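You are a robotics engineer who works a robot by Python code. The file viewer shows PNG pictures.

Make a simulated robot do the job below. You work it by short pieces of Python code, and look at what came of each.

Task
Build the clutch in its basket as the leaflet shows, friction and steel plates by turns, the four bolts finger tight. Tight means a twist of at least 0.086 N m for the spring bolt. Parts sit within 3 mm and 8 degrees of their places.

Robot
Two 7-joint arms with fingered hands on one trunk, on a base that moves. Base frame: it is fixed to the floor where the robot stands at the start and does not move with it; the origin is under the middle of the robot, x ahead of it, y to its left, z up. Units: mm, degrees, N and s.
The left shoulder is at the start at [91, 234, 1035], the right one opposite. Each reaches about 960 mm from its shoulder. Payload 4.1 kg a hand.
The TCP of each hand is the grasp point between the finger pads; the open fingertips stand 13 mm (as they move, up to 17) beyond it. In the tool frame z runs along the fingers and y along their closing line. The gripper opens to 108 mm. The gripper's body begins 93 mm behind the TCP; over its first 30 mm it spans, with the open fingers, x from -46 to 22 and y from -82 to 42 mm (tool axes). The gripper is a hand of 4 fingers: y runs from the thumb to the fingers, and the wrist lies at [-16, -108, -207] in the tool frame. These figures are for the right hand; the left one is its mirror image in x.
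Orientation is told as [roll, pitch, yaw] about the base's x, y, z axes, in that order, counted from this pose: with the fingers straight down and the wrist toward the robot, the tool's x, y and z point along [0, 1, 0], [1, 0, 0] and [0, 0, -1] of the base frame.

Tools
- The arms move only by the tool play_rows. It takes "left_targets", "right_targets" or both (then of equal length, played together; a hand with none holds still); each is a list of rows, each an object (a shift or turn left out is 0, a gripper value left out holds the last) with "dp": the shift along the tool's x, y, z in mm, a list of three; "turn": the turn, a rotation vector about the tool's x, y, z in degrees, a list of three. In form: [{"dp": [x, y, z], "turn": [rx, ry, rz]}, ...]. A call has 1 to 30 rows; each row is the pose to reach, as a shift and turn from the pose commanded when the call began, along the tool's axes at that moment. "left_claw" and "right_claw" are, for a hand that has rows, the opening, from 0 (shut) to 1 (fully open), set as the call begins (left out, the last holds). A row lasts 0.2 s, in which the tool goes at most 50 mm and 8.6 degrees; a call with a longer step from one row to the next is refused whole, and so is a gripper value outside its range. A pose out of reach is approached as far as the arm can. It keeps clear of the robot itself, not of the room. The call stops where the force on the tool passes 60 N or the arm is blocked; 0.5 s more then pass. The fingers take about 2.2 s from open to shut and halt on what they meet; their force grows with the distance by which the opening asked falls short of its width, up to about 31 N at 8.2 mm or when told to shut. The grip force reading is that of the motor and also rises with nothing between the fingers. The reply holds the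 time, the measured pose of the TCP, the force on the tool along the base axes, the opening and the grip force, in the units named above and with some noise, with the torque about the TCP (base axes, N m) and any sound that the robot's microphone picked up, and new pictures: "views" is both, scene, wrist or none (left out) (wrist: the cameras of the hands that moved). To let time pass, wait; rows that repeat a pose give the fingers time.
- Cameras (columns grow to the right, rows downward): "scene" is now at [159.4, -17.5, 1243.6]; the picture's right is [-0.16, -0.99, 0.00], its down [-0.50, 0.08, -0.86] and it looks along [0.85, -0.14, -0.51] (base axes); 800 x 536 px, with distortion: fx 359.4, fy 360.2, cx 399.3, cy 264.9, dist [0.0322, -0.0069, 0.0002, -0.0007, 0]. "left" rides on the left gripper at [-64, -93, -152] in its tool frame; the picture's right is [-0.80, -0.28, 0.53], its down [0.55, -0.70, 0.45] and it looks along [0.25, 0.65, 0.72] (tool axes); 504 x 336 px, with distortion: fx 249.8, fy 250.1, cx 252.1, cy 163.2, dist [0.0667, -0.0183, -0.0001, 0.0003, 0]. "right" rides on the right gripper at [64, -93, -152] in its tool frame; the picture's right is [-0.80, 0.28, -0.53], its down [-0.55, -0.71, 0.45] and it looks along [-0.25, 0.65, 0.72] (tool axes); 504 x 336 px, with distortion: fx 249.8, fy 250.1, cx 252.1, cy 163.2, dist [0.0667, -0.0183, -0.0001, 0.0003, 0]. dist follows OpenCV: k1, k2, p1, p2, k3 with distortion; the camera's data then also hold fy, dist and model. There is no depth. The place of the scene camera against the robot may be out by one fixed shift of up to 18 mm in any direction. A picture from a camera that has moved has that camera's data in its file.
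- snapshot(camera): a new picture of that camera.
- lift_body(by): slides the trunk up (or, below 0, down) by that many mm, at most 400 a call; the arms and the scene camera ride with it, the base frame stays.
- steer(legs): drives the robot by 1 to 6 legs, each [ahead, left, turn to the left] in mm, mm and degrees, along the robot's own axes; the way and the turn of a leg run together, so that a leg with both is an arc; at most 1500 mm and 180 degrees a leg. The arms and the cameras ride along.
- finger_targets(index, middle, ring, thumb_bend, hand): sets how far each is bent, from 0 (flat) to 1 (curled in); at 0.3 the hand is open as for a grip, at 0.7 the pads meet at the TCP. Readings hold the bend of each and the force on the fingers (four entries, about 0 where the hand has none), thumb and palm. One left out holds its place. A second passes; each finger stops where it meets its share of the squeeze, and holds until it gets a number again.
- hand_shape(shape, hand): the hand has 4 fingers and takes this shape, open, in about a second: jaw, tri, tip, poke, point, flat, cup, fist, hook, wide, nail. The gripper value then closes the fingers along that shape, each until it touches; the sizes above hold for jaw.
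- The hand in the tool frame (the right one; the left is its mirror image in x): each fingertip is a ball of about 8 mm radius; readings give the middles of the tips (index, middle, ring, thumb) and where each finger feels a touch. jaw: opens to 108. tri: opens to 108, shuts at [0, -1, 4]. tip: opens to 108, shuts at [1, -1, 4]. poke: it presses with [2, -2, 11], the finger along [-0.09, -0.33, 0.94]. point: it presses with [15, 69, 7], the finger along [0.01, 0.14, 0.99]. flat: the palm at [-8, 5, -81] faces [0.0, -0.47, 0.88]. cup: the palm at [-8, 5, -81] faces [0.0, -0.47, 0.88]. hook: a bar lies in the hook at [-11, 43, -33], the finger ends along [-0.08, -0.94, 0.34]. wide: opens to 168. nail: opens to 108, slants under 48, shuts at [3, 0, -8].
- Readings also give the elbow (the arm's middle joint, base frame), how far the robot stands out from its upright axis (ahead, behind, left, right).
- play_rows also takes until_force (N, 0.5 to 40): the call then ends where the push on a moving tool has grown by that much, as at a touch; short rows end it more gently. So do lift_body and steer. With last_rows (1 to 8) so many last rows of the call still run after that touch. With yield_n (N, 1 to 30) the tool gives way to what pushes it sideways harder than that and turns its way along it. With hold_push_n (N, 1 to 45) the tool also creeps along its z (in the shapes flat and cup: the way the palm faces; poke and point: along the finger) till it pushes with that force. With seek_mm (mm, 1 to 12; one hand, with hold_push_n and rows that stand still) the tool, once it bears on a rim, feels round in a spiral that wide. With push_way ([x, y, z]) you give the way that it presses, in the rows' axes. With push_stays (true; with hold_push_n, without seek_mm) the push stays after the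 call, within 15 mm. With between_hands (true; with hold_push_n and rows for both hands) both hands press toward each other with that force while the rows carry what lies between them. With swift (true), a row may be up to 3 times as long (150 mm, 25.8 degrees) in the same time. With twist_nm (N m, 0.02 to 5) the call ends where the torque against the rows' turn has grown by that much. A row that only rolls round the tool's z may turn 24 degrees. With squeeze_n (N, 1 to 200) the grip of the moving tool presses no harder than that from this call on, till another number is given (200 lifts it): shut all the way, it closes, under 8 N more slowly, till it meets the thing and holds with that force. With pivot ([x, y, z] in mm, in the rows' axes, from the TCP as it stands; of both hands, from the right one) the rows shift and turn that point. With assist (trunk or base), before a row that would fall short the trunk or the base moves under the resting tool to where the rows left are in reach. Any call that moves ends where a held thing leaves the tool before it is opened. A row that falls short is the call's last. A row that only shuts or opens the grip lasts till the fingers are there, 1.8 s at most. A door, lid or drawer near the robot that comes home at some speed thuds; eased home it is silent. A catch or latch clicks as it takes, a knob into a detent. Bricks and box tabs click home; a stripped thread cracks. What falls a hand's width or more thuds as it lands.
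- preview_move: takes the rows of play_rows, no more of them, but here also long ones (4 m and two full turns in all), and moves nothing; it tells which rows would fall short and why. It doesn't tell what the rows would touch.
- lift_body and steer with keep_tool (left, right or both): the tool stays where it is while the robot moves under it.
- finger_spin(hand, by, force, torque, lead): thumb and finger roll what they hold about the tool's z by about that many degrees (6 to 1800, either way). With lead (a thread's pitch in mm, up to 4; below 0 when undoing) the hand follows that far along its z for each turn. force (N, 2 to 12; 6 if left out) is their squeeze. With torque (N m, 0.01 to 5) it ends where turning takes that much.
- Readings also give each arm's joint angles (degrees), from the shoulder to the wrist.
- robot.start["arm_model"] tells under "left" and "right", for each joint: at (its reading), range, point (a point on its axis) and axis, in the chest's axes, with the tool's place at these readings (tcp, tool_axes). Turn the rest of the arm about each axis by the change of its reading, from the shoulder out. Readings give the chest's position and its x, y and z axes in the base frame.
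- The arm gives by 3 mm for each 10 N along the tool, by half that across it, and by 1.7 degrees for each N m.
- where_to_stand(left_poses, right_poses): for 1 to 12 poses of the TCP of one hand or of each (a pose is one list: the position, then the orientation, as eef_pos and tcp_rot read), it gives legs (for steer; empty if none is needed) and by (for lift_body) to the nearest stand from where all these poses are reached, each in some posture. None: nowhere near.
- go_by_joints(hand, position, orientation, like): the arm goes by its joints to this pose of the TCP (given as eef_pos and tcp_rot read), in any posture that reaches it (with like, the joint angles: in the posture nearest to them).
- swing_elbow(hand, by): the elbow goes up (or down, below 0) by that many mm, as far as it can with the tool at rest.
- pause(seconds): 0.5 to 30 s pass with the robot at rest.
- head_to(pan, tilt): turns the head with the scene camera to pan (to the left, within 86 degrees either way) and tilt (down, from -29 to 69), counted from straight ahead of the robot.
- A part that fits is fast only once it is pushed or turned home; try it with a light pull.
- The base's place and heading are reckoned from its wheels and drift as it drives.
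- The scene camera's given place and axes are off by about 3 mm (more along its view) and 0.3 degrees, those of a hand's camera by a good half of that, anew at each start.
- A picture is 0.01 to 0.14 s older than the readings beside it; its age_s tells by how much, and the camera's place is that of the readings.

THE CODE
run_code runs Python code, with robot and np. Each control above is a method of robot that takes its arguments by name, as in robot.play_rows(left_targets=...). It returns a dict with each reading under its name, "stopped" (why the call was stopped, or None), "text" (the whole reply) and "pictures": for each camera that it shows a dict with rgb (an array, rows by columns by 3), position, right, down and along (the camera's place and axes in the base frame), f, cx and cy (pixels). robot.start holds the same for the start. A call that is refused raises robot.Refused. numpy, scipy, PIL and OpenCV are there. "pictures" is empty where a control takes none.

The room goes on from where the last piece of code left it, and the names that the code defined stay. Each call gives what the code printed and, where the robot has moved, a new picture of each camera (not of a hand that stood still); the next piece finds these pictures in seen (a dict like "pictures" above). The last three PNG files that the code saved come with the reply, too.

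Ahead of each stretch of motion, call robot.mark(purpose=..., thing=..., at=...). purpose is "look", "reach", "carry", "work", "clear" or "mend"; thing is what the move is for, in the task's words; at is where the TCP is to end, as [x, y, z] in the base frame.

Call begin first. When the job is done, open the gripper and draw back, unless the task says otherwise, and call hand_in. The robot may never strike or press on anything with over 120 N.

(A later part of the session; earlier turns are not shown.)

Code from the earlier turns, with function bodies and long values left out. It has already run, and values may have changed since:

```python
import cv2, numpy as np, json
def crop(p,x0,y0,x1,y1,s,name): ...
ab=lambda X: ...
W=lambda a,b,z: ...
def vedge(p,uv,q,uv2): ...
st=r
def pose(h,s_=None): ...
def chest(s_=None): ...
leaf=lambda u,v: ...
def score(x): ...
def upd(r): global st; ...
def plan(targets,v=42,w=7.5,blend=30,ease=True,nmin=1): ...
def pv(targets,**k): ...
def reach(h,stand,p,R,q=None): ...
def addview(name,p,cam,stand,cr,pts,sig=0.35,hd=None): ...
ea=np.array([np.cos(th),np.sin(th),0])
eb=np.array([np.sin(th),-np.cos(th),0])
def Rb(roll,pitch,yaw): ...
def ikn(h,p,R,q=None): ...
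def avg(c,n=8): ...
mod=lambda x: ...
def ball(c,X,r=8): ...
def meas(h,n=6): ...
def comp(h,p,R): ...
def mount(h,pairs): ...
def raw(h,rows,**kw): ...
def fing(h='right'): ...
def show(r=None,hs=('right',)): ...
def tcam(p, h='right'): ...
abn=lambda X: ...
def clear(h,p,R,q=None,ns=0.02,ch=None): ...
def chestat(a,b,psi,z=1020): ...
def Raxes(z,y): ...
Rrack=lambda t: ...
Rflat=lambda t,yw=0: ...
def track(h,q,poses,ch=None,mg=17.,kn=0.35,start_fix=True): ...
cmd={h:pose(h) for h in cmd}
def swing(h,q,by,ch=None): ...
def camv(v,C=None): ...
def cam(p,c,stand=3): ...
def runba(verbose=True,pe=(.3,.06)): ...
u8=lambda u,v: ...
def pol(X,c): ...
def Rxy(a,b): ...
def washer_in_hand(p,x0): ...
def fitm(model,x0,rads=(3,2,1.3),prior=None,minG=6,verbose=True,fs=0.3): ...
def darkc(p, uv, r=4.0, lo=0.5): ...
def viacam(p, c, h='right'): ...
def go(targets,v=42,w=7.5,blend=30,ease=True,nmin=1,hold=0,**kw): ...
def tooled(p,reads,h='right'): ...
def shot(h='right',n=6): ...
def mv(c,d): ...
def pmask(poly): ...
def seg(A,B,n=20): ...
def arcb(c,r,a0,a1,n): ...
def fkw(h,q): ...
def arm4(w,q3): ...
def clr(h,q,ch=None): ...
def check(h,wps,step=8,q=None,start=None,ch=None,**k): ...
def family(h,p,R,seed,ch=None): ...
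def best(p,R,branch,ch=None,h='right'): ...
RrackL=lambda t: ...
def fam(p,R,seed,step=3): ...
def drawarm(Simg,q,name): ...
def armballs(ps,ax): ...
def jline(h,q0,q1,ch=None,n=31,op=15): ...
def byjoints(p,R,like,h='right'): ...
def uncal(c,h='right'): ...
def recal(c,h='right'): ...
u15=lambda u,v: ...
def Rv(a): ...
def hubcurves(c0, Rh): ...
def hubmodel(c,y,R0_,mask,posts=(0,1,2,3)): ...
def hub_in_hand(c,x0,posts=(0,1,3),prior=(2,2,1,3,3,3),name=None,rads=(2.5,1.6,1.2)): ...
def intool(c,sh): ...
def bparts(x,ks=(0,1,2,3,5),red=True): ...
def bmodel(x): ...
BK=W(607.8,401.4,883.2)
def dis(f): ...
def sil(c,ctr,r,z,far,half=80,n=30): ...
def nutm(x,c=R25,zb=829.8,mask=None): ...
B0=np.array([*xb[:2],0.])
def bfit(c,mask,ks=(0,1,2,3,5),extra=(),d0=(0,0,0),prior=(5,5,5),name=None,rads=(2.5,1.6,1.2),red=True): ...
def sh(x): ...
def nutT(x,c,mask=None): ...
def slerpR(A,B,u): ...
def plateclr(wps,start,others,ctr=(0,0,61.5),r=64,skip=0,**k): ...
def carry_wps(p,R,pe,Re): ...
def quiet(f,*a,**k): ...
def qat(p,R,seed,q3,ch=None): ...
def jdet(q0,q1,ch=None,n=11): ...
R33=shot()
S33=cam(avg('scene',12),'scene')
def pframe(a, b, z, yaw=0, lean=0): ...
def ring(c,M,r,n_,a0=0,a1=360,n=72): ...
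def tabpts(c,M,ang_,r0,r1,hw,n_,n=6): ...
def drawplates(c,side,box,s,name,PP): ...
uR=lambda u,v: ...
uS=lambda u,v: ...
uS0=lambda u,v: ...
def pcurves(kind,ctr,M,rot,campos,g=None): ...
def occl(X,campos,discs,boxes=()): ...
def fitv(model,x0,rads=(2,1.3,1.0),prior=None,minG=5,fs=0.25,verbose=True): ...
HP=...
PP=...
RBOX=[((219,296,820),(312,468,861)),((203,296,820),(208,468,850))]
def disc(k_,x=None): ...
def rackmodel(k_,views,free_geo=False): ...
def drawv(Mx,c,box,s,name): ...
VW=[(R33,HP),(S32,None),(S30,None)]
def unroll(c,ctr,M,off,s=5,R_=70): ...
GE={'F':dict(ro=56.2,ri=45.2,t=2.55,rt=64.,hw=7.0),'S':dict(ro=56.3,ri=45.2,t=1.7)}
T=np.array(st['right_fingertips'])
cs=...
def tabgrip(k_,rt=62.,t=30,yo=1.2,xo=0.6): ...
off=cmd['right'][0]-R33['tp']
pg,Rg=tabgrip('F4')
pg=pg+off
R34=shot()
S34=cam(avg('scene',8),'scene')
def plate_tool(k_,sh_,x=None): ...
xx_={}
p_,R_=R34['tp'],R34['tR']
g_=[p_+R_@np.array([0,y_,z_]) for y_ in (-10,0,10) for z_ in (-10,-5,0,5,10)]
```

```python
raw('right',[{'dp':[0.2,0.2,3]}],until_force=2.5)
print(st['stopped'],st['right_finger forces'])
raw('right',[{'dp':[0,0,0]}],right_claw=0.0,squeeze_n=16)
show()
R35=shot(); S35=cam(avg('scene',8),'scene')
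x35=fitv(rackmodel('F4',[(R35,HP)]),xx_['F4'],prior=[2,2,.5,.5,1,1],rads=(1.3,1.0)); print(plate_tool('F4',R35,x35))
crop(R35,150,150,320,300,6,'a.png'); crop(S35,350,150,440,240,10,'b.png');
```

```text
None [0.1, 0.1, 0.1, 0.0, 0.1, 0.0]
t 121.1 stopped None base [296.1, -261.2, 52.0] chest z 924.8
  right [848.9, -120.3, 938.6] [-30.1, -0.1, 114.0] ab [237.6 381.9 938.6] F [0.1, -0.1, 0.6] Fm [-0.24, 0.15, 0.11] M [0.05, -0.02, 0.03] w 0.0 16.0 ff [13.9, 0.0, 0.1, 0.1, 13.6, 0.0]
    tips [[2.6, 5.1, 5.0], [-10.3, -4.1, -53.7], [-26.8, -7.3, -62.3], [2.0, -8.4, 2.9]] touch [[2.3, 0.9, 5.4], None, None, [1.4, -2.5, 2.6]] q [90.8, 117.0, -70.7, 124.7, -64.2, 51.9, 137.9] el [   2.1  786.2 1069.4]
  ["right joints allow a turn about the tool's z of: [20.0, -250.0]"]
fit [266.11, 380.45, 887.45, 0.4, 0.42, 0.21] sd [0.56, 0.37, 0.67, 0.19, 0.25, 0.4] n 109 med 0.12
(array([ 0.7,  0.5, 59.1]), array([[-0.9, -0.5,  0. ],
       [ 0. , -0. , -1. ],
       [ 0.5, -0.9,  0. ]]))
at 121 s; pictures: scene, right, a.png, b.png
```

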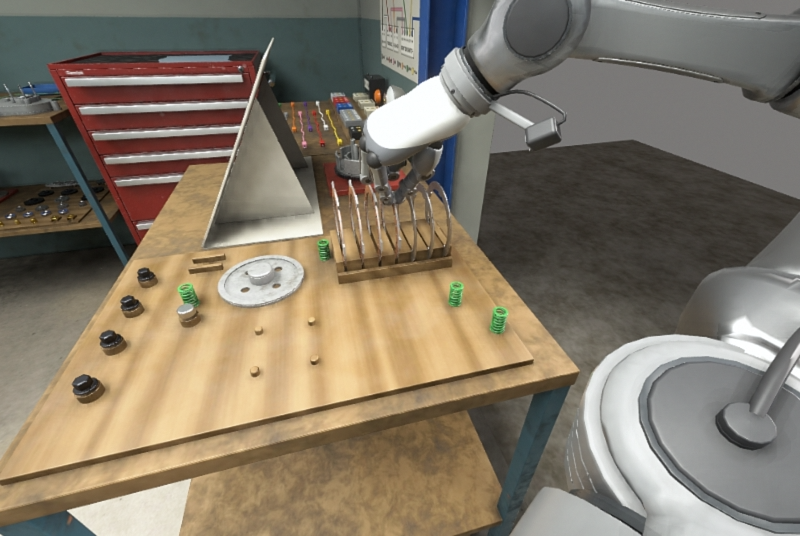

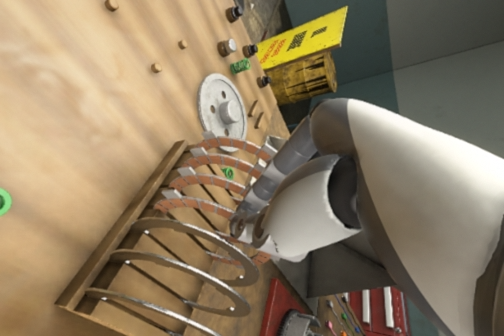

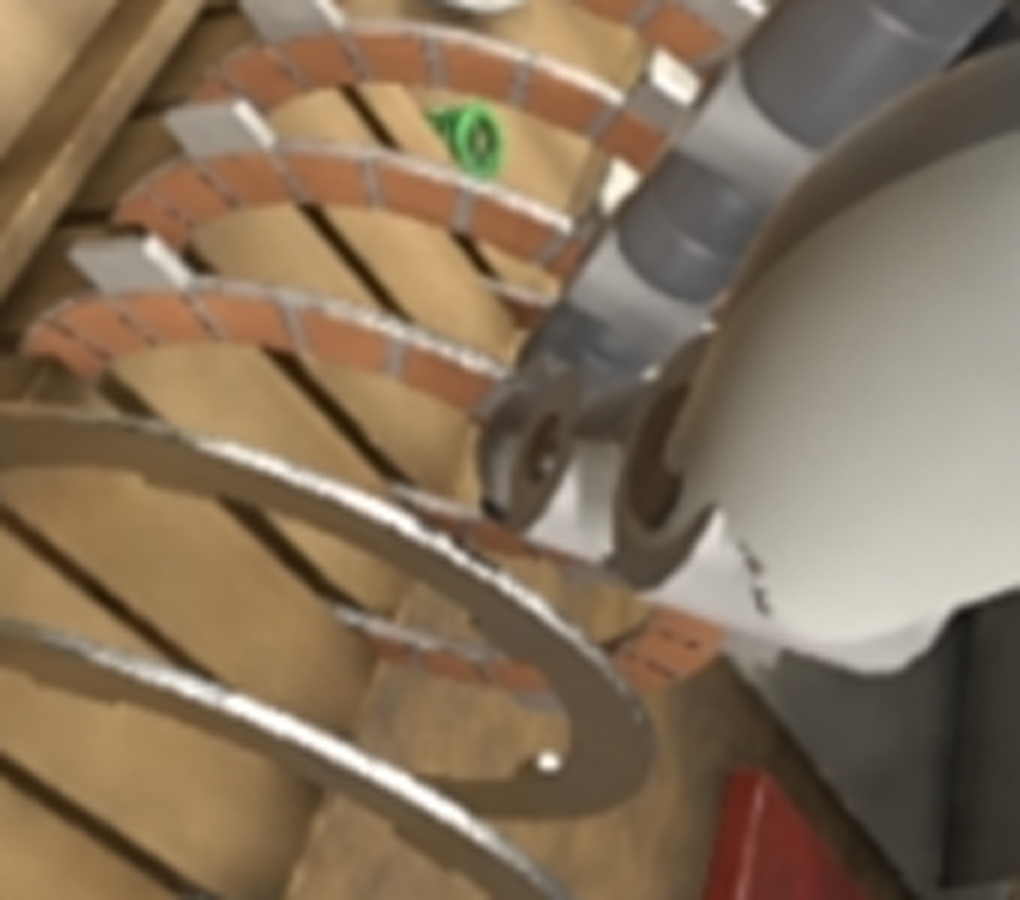

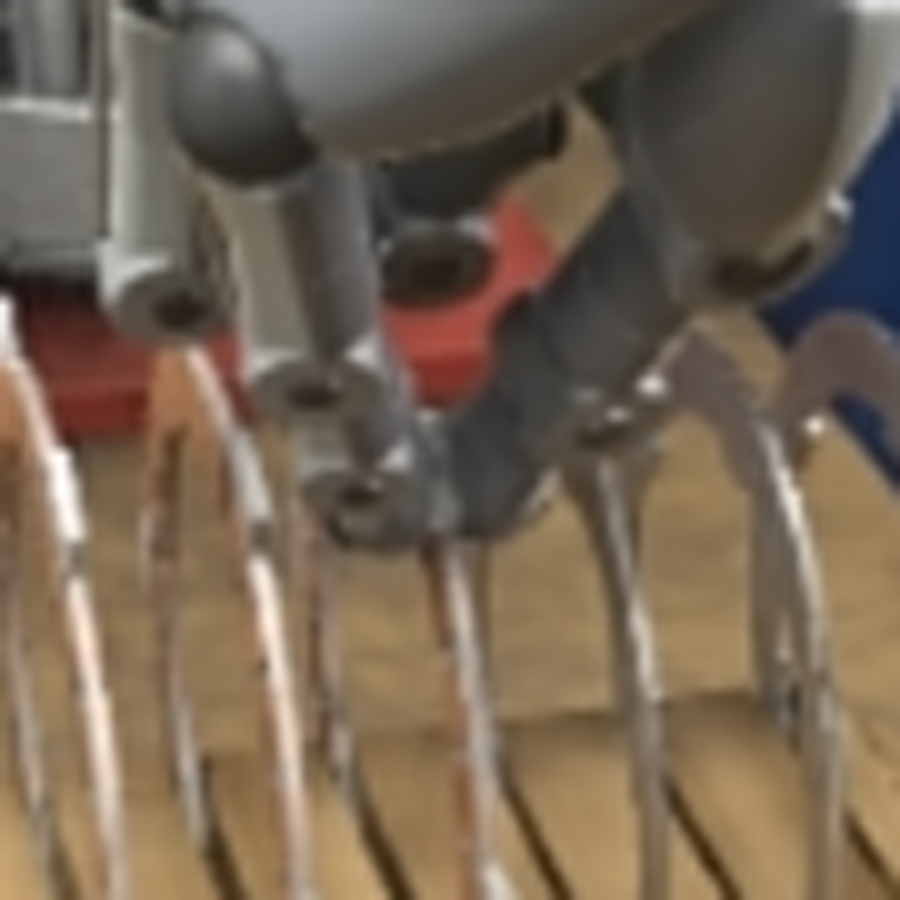

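```python
p0,Rg=cmd['right']; p0=p0.copy()
robot.mark(purpose='carry',thing='friction plate',at=[float(v) for v in W(549,401.4,878)])
go({'right':[(p0+[0,0,50],Rg)]},v=12)
show()
R36=shot(); S36=cam(avg('scene',8),'scene')
def inhand(kind,sh_,x0,mask=HP,prior=(3,3,3,8,4,8),rads=(2.5,1.6,1.1),occ=None,name=None,verbose=True,box=None,s=5):
    """x: centre in tool (3), rotation about tool x (deg), about tool y (spin), about tool z"""
    Tc=tcam(sh_['raw']); cp=np.array(Tc['position'])
    def m(x,vis):
        ctr,M=ihframe(x); out=[]
        for X,ok in pcurves(kind,ctr,M,0.,cp):
            if vis and occ is not None: ok=ok&occl(sh_['tp']+X@sh_['tR'].T,np.array(sh_['position']),occ,RBOX)
            out.append((Tc,X,ok,mask))
        return out
    x=fitv(m,x0,rads=rads,prior=prior,verbose=verbose) if rads else np.array(x0,float)
    if name: overlay(Tc,[np.concatenate([q[1][q[2]] for q in m(x,True)])],s=s,name=name,box=box)
    return x
def ihframe(x):
    # u points from the centre back to the pinch (-z), n along -y (thumb side)
    Rr_=Rot.from_euler('yzx',[x[4],x[5],x[3]],degrees=True).as_matrix()
    u=np.array([0,0,-1.]);n=np.array([0,-1.,0]); return np.array(x[:3]),Rr_@np.array([u,np.cross(n,u),n]).T
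inhand('F',R36,[0.7,0.5,59.1,0,0,0],rads=None,name='a.png',box=(120,150,320,320),s=6)
crop(S36,340,100,460,260,7,'b.png');
```

```text
t 123.5 stopped None base [296.1, -261.2, 52.0] chest z 924.8
  right [849.9, -119.9, 988.0] [-30.1, -0.1, 114.0] ab [238.7 381.9 988. ] F [0.4, 0.4, -0.6] Fm None M [0.03, 0.02, 0.03] w 0.0 15.7 ff [15.6, 0.0, 0.0, 0.1, 15.6, 0.0]
    tips [[1.9, 5.8, 3.6], [-9.0, -3.3, -62.7], [-27.2, -4.6, -71.0], [0.8, -6.8, 2.9]] touch [[1.6, 0.9, 3.8], None, None, [0.8, -1.1, 3.1]] q [93.3, 114.5, -65.1, 119.6, -61.5, 59.9, 138.8] el [  17.   782.5 1071.7]
  ["right joints allow a turn about the tool's z of: [20.0, -320.0]"]
at 124 s; pictures: scene, right, a.png, b.png
```

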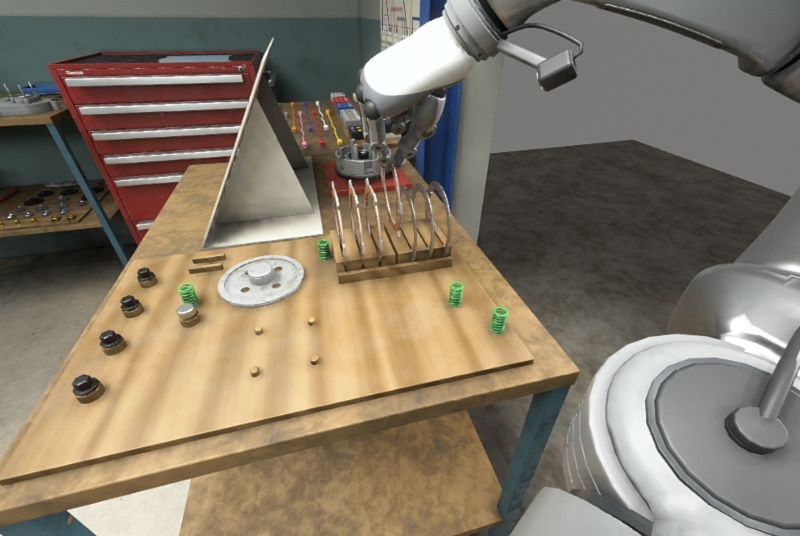

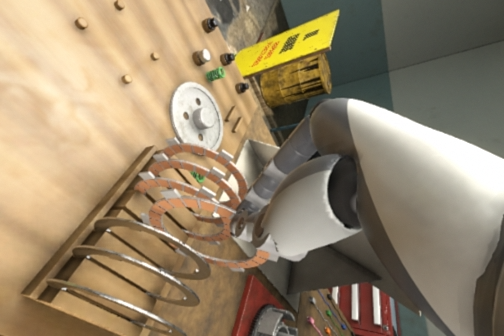

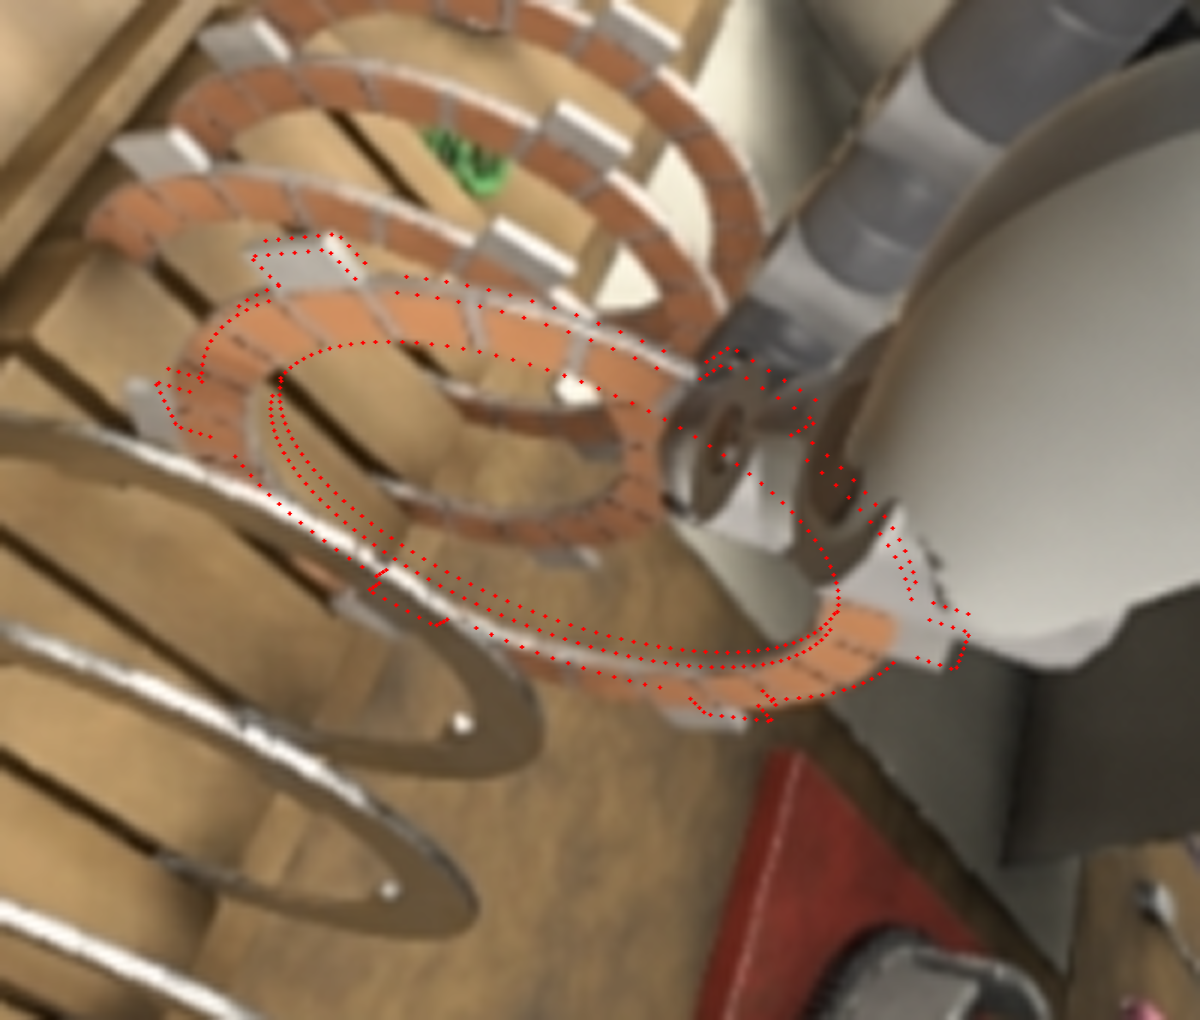

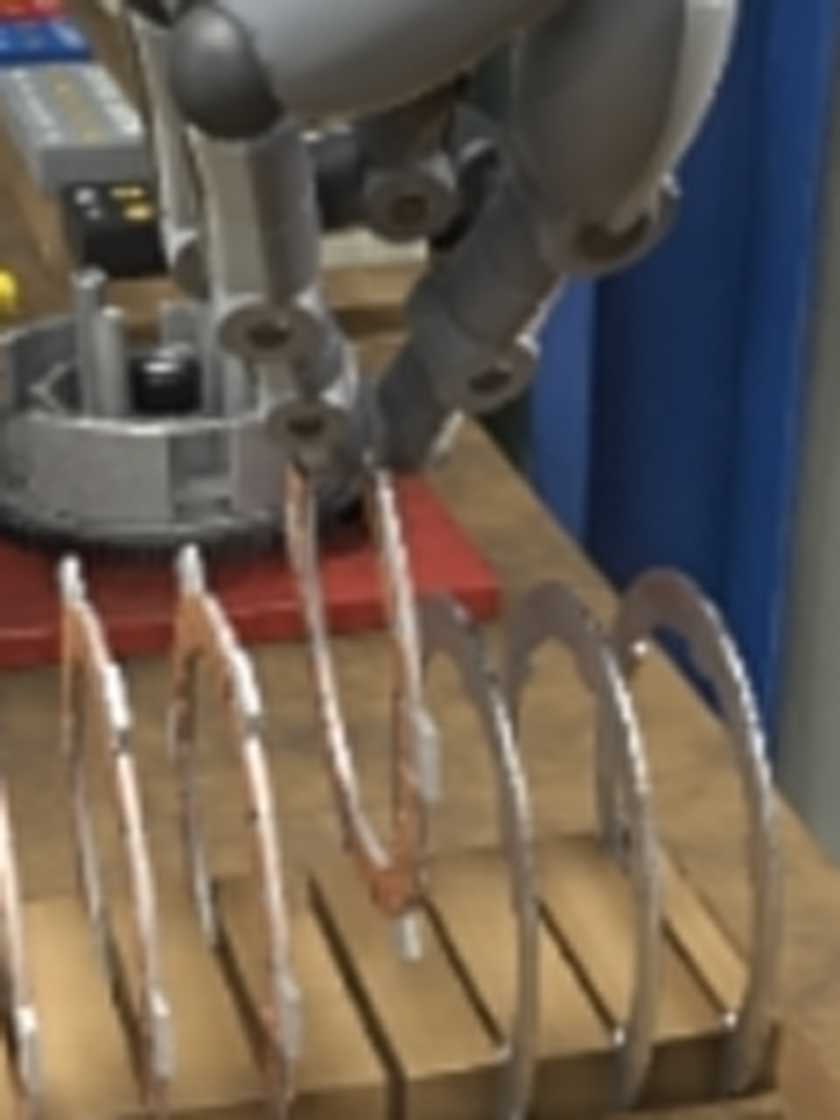

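```python
occ=[disc(k_) for k_ in ('S1','S2','S3')]
xi=inhand('F',R36,[0.7,-4.5,59,5,0,0],occ=occ,name='a.png',box=(120,150,320,320),s=6)
p,R=cmd['right']
def carry2(p,R,pe,Re):
    a_,b_,z_=ab(p); R2=Rrack(52)
    return [(W(a_+62,b_+(401-b_)*0.1,1028),R2),(W(430,(b_+2*401)/3,1005),slerpR(R2,Re,0.62)),(pe-ea*12+[0,0,12],Re),(pe,Re)]
Re=Rflat(10); pe=np.array([*BK[:2],0])-ea*59*np.cos(np.radians(6))+[0,0,930]; print(ab(pe))
wps=carry2(p,R,pe,Re)
PB={k_:PP[k_][1] for k_ in PP}; PC=(264,887)
check('right',wps+[(pe-[0,0,55],Re)],step=8); plateclr(wps,(p,R),['F3','S1','S2'],ctr=(0.7,-8,59))
```

```text
fit [2.85, -3.1, 59.41, 3.89, 1.59, 0.78] sd [0.32, 0.79, 2.27, 0.5, 0.5, 0.44] n 168 med 0.29
[549.1 401.4 930. ]
0 [244.4 382.6 992.5] [ 93.5 114.4 -64.8 119.4 -63.   59.5 138.7] 0 el [  15.9  779.6 1072.1] {'door': 38}
8 [ 294.5  384.2 1023.3] [ 93.9 114.8 -63.9 119.2 -74.2  51.5 134.4] 0 el [  13.1  780.8 1072.3] {'door': 31}
16 [ 337.8  387.4 1021.3] [ 93.5 108.7 -64.1 112.8 -77.5  58.  118.3] 0 el [  48.8  761.3 1074.7] {'door': 33}
24 [ 377.2  390.5 1014.4] [ 93.8 102.5 -64.8 106.6 -81.6  66.3 102.8] 0 el [  83.1  737.7 1075.9] {'door': 38}
32 [ 416.5  393.7 1007.4] [ 94.4  97.1 -66.3 101.2 -87.5  72.9  87.9] 0 el [ 110.9  713.9 1076.4] {'rack': 49, 'door': 48}
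40 [464.7 397.  984.6] [ 93.4  92.3 -69.4  96.4 -95.3  75.1  73.2] 0 el [ 134.6  691.8 1072.1] {'rack': 35}
48 [517.6 400.2 953.5] [  91.6   87.8  -73.2   91.4 -104.3   74.1   59.4] 0 el [ 156.5  669.7 1063.2] {}
56 [549.1 401.4 875. ] [  85.4   84.9  -77.    90.3 -111.5   66.6   58.7] 0 el [ 172.1  659.7 1038.9] {'rack': 16, 'bench': 4}
worst {'leaf': 74, 'rack': 16, 'door': 31, 'post': 204, 'bench': 4} err 0.0 dq 2.2 end q [  85.4   84.9  -77.    90.3 -111.5   66.6   58.7] el [ 172.1  659.7 1038.9]
plate {'leaf': 92, 'F3': 33, 'S1': 12, 'S2': 36, 'base': 49}
at 124 s; pictures: a.png
```

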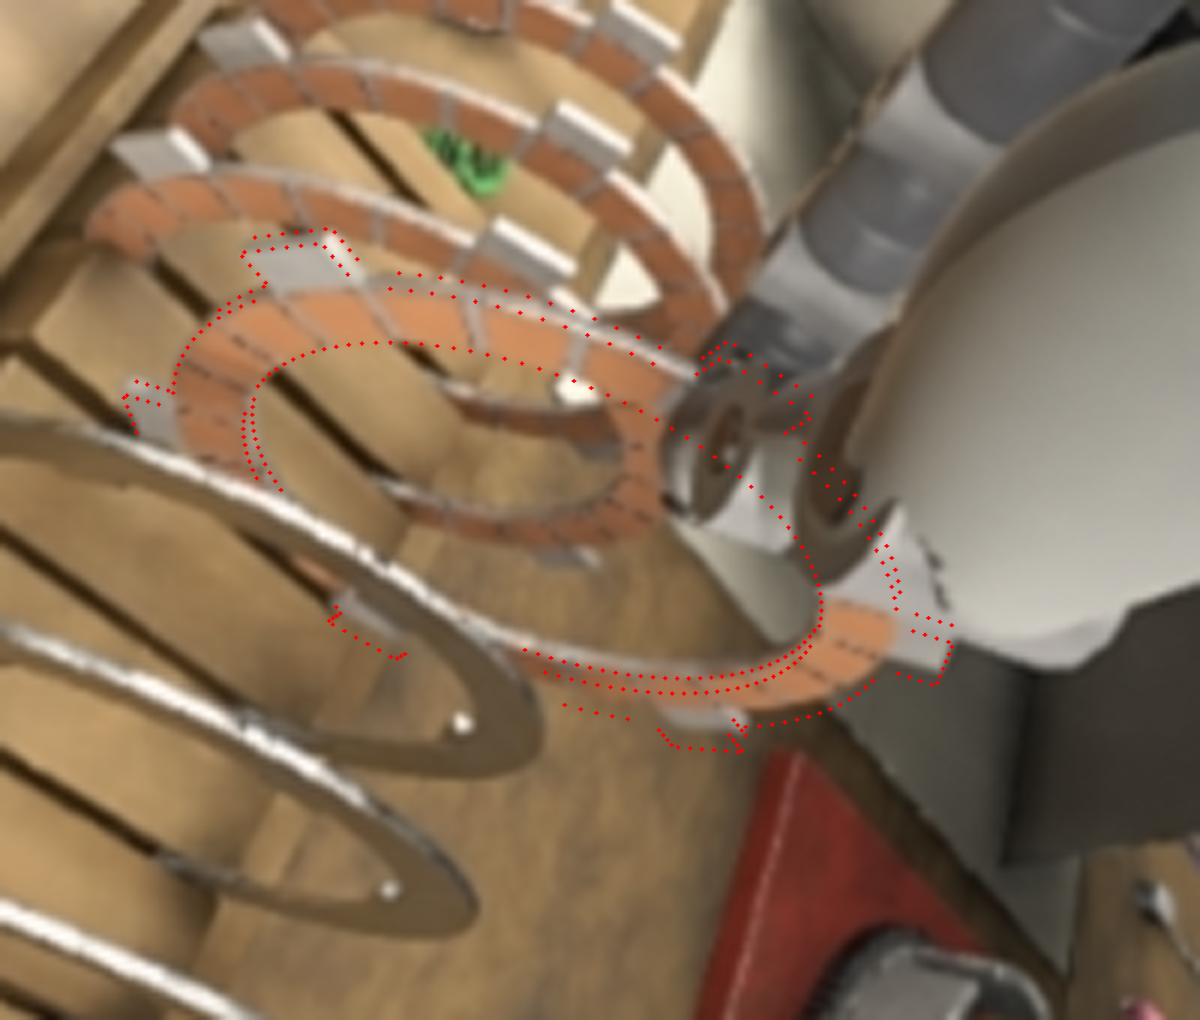

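```python
pe[2]=936; wps=carry2(p,R,pe,Re)
go({'right':wps},v=32,w=6)
show()
R37=shot(); S37=cam(avg('scene',8),'scene')
crop(R37,80,110,340,336,5,'a.png'); crop(S37,310,90,430,200,9,'b.png');
```

```text
t 128.4 stopped None base [296.1, -261.2, 52.0] chest z 925.3
  right [1143.4, -11.7, 937.2] [1.5, 80.0, -154.5] ab [550.8 402.4 937.2] F [0.1, 0.8, 0.2] Fm None M [-0.02, 0.01, -0.02] w 0.0 16.3 ff [15.1, 0.0, 0.0, 0.0, 14.8, 0.1]
    tips [[1.5, 6.2, 4.6], [-9.0, -3.3, -62.7], [-27.2, -4.6, -71.0], [0.8, -6.8, 2.9]] touch [[1.6, 0.6, 4.7], None, None, [1.1, -1.5, 2.9]] q [92.5, 85.4, -78.2, 87.1, -107.4, 70.7, 53.6] el [ 169.5  654.  1064.7]
  ["right joints allow a turn about the tool's z of: [360.0, -140.0]"]
at 128 s; pictures: scene, right, a.png, b.png
```

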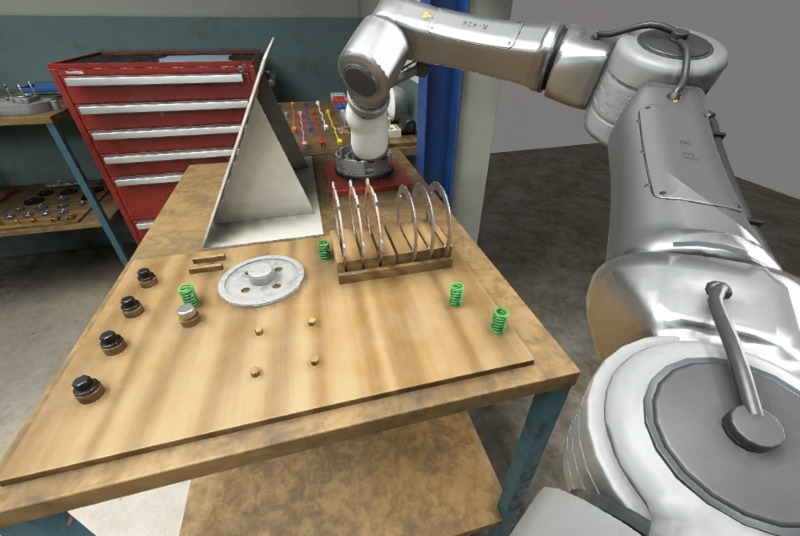

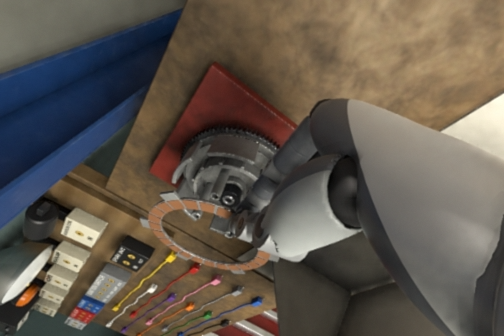

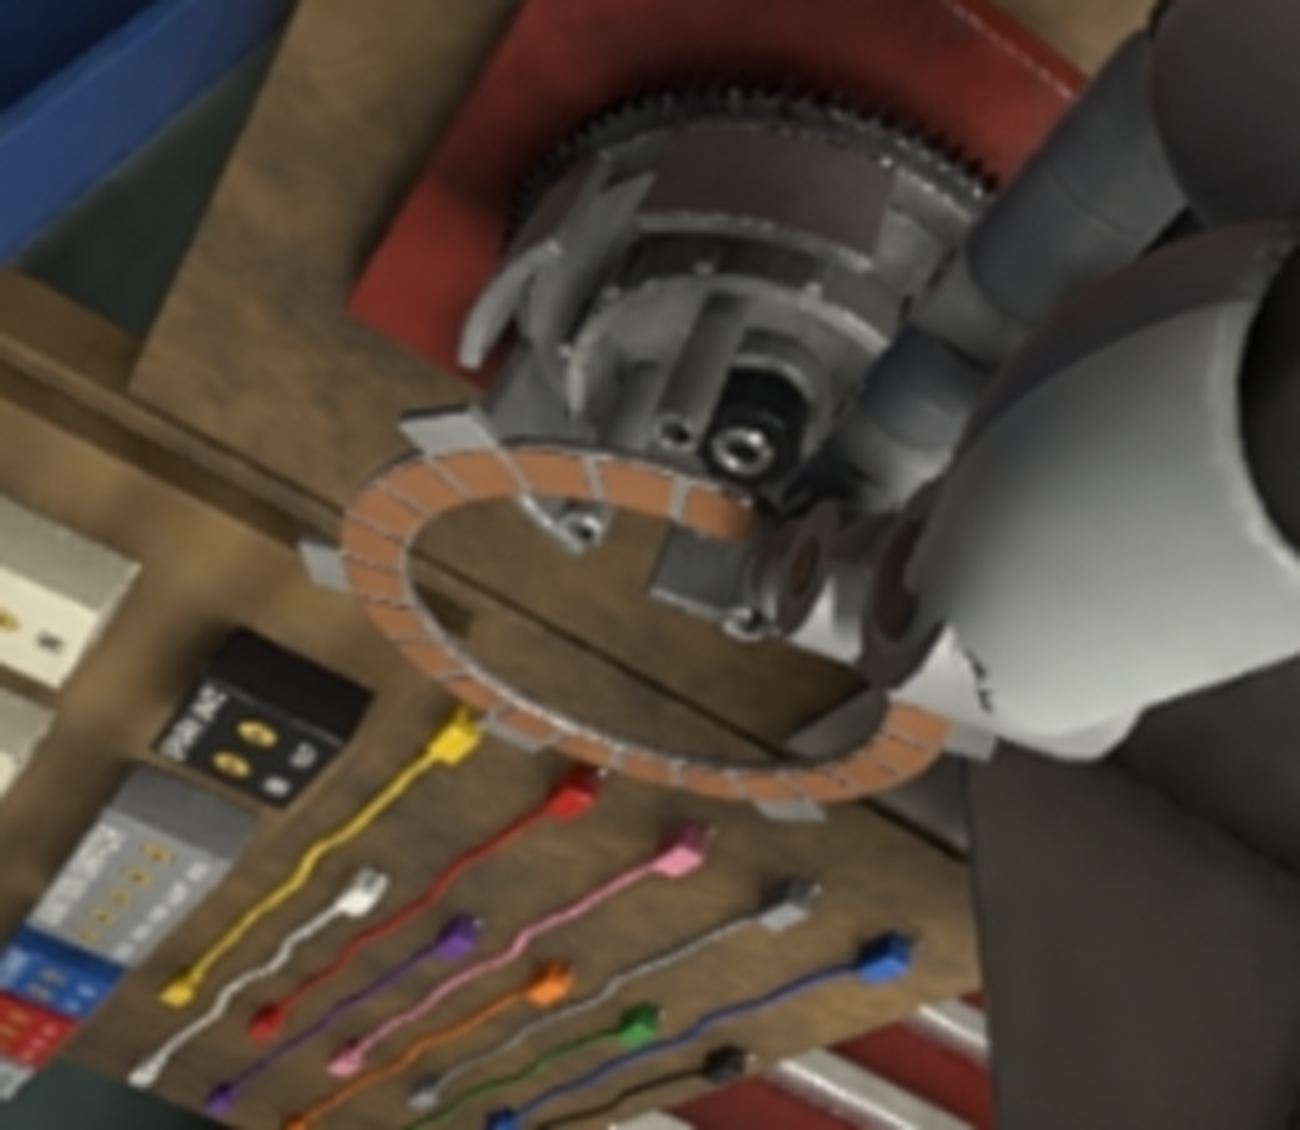

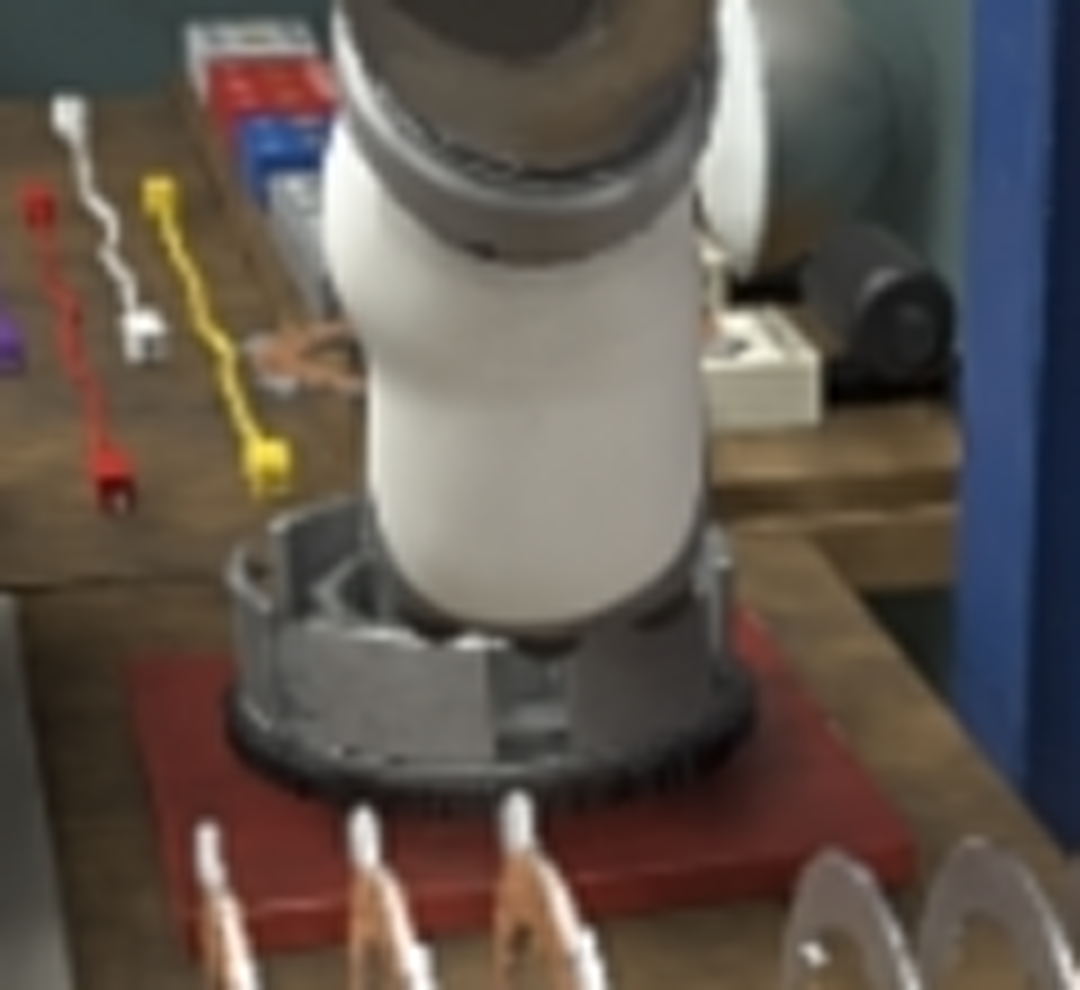

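```python
xi=inhand('F',R37,[1.5,-2,59,2.5,0.5,0.5],rads=(1.6,1.2,1.0),name='a.png',box=(130,180,300,290),s=8)
def bpt(r,deg,z,d=np.zeros(3)): return B0+d+r*(np.cos(np.radians(deg))*ea-np.sin(np.radians(deg))*eb)+[0,0,z]
def barc(r,a0,a1,z,n,d=np.zeros(3)): return np.array([bpt(r,t,z,d) for t in np.linspace(a0,a1,n)])
def bcurves(d,rot=0.):
    out={}; hs=10.2; rot=rot+0.38
    for k in range(6):
        a0,a1=rot+60*k+hs,rot+60*k+60-hs
        out['ro%d'%k]=barc(61.38,a0+2,a1-2,883.67,10,d); out['ri%d'%k]=barc(57.62,a0+2,a1-2,883.67,10,d)
        for nm,an in (('s',a0),('e',a1)):
            for rn,r_,w_ in (('o',61.38,10.25),('i',57.62,10.25)):
                sl=rot+60*k if nm=='s' else rot+60*k+60; an2=sl+np.degrees(np.arcsin(w_/r_))*(1 if nm=='s' else -1)
                out['v%s%s%d'%(nm,rn,k)]=seg(bpt(r_,an2,882,d),bpt(r_,an2,866,d),6)
    for k in range(4):
        out['p%d'%k]=circ(bpt(28,45+90*k,905.5,d),4.7,12); out['h%d'%k]=circ(bpt(28,45+90*k,905.5,d),3.,10)
    out['sh']=circ(bpt(0,0,883.6,d),3.5,12)
    cr=[B0+d+ea*s1*86.5+eb*s2*86.5+[0,0,835.23] for s1,s2 in ((-1,-1),(-1,1),(1,1),(1,-1))]
    for k in range(4): out['red%d'%k]=seg(cr[k],cr[(k+1)%4],24)[1:-1]
    return out
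bc=bcurves(np.zeros(3))
overlay(R37,list(bc.values()),box=(140,55,300,250),s=7,name='b.png');
```

```text
fit [1.57, -2.3, 60.65, 3.37, 0.44, -0.52] sd [0.31, 0.65, 1.81, 0.34, 0.6, 0.47] n 212 med 0.32
at 128 s; pictures: a.png, b.png
```

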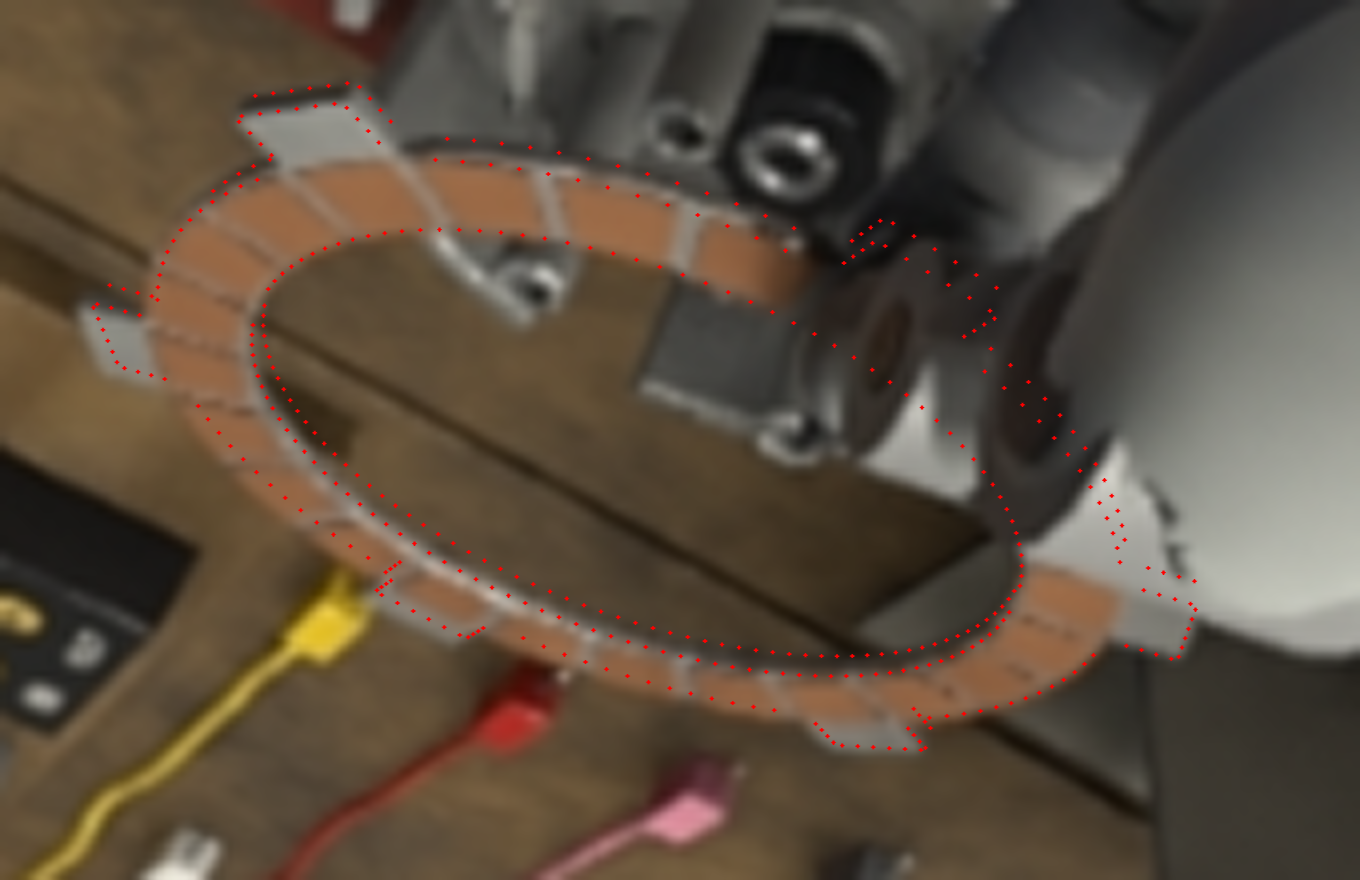

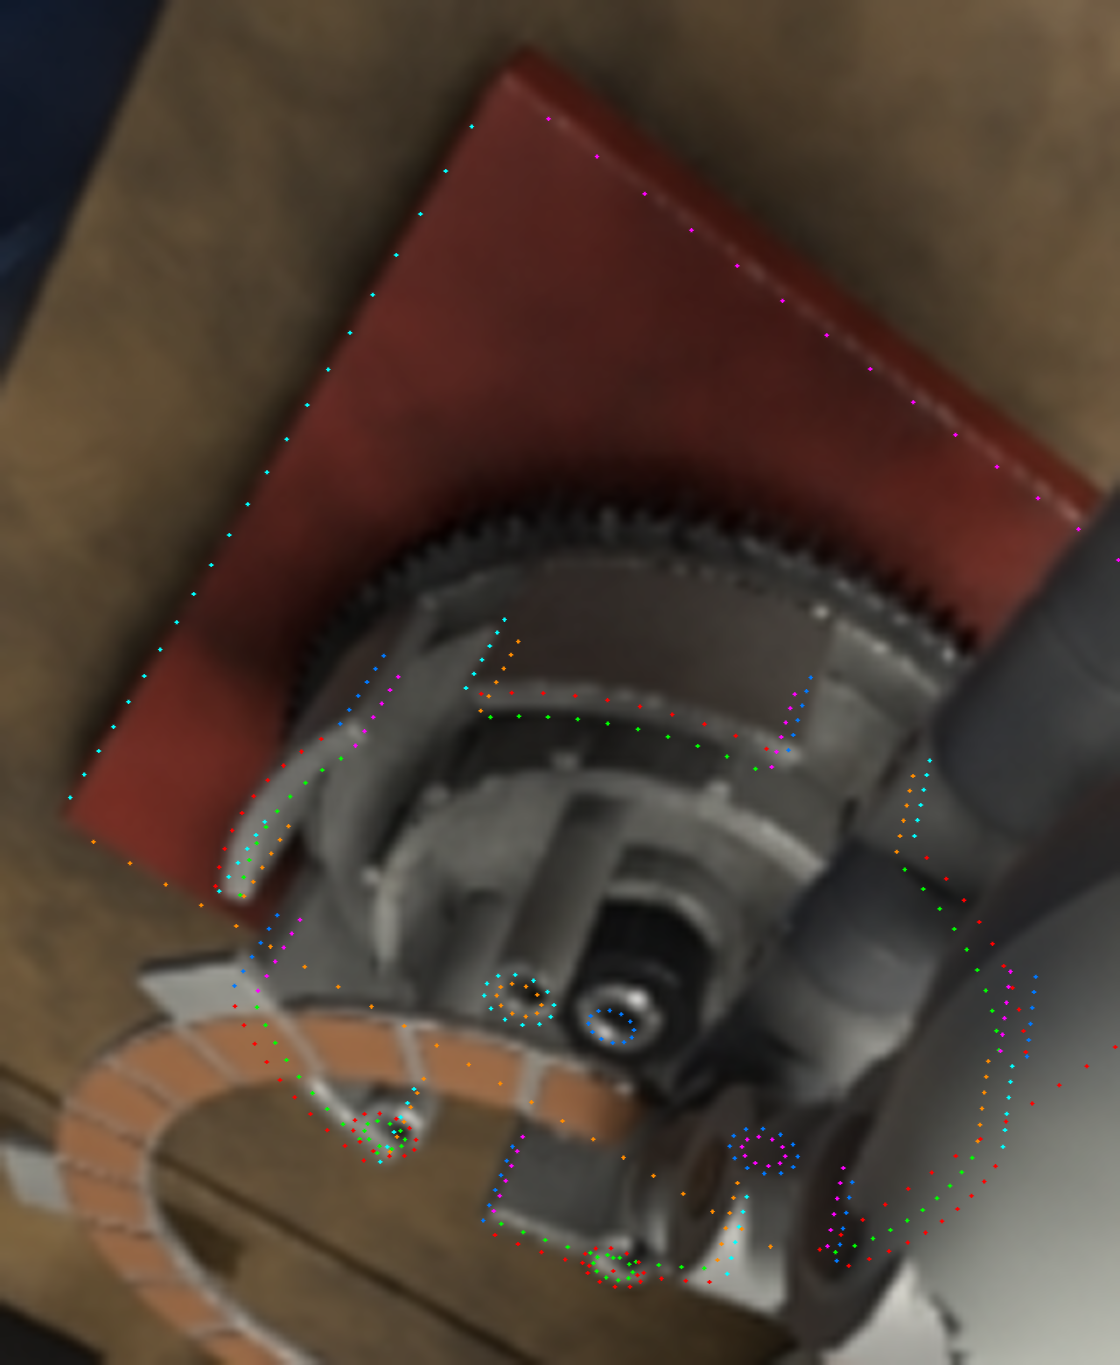

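```python
RG=np.array([1,-1,0.]); lum3=np.array([.33,.34,.33])
def ihf(x):
    """x: cx, cz (centre relative to pinch, in the plate), tilt about x, roll about z, spin, y at the pinch"""
    Rr_=Rot.from_euler('zx',[x[3],x[2]],degrees=True).as_matrix(); Rs=Rot.from_euler('y',x[4],degrees=True).as_matrix()
    u=np.array([0,0,-1.]);n=np.array([0,-1.,0])
    return np.array([1.2,x[5],4.])+Rr_@np.array([x[0]-1.2,0,x[1]-4.]),Rr_@Rs@np.array([u,np.cross(n,u),n]).T
HP2=pmask([(226,226),(236,214),(236,200),(268,158),(310,118),(330,95),(504,150),(504,336),(440,336),(365,232),(312,258),(300,266),(268,254),(250,246),(230,240)])
def Fmodel(Tc,x,mask,ro=55.6,ri=45.7):
    ctr,M=ihf(x); h_=GE['F']['t']/2; out=[(Tc,ring(ctr,M,ro,h_,12,348,113),-RG*-1 if 0 else RG*SG,mask),(Tc,ring(ctr,M,ri,h_,12,348,113),-RG*SG,mask)]
    for j in range(1,6):
        for q in tabpts(ctr,M,60*j,57.5,64,7,h_): out.append((Tc,q,lum3*SG,mask))
    return out
Tc=tcam(R37['raw'])
for SG in (1,-1):
    x=fitm(lambda x:Fmodel(Tc,x[:6],HP2,x[6],x[7]),[1.5,59.5,3,0,0.5,-0.3,55.6,45.7],rads=(2.2,1.5,1.1),prior=[3,1,5,5,5,.3,1,1],minG=4)
    overlay(Tc,[m[1] for m in Fmodel(Tc,x,HP2,x[6],x[7])],box=(130,180,300,290),s=8,name='a%d.png'%(SG+1))
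```

```text
fit [2.47, 58.11, 4.26, -1.27, 4.25, -0.01, 55.88, 45.06] sd [0.18, 0.57, 0.12, 0.13, 0.47, 0.25, 0.2, 0.17] n [94, 100, 1, 0, 1, 0, 0, 0, 0, 1, 3, 3, 0, 0, 0, 0, 0] med 0.18
fit [2.45, 58.07, 4.09, -1.24, 1.39, 0.02, 55.6, 45.7] sd [0.18, 0.46, 0.14, 0.17, 0.25, 0.24, 1.0, 1.0] n [0, 0, 4, 6, 4, 4, 6, 4, 4, 6, 4, 4, 6, 4, 0, 3, 4] med 0.11
at 128 s; pictures: a2.png, a0.png
```

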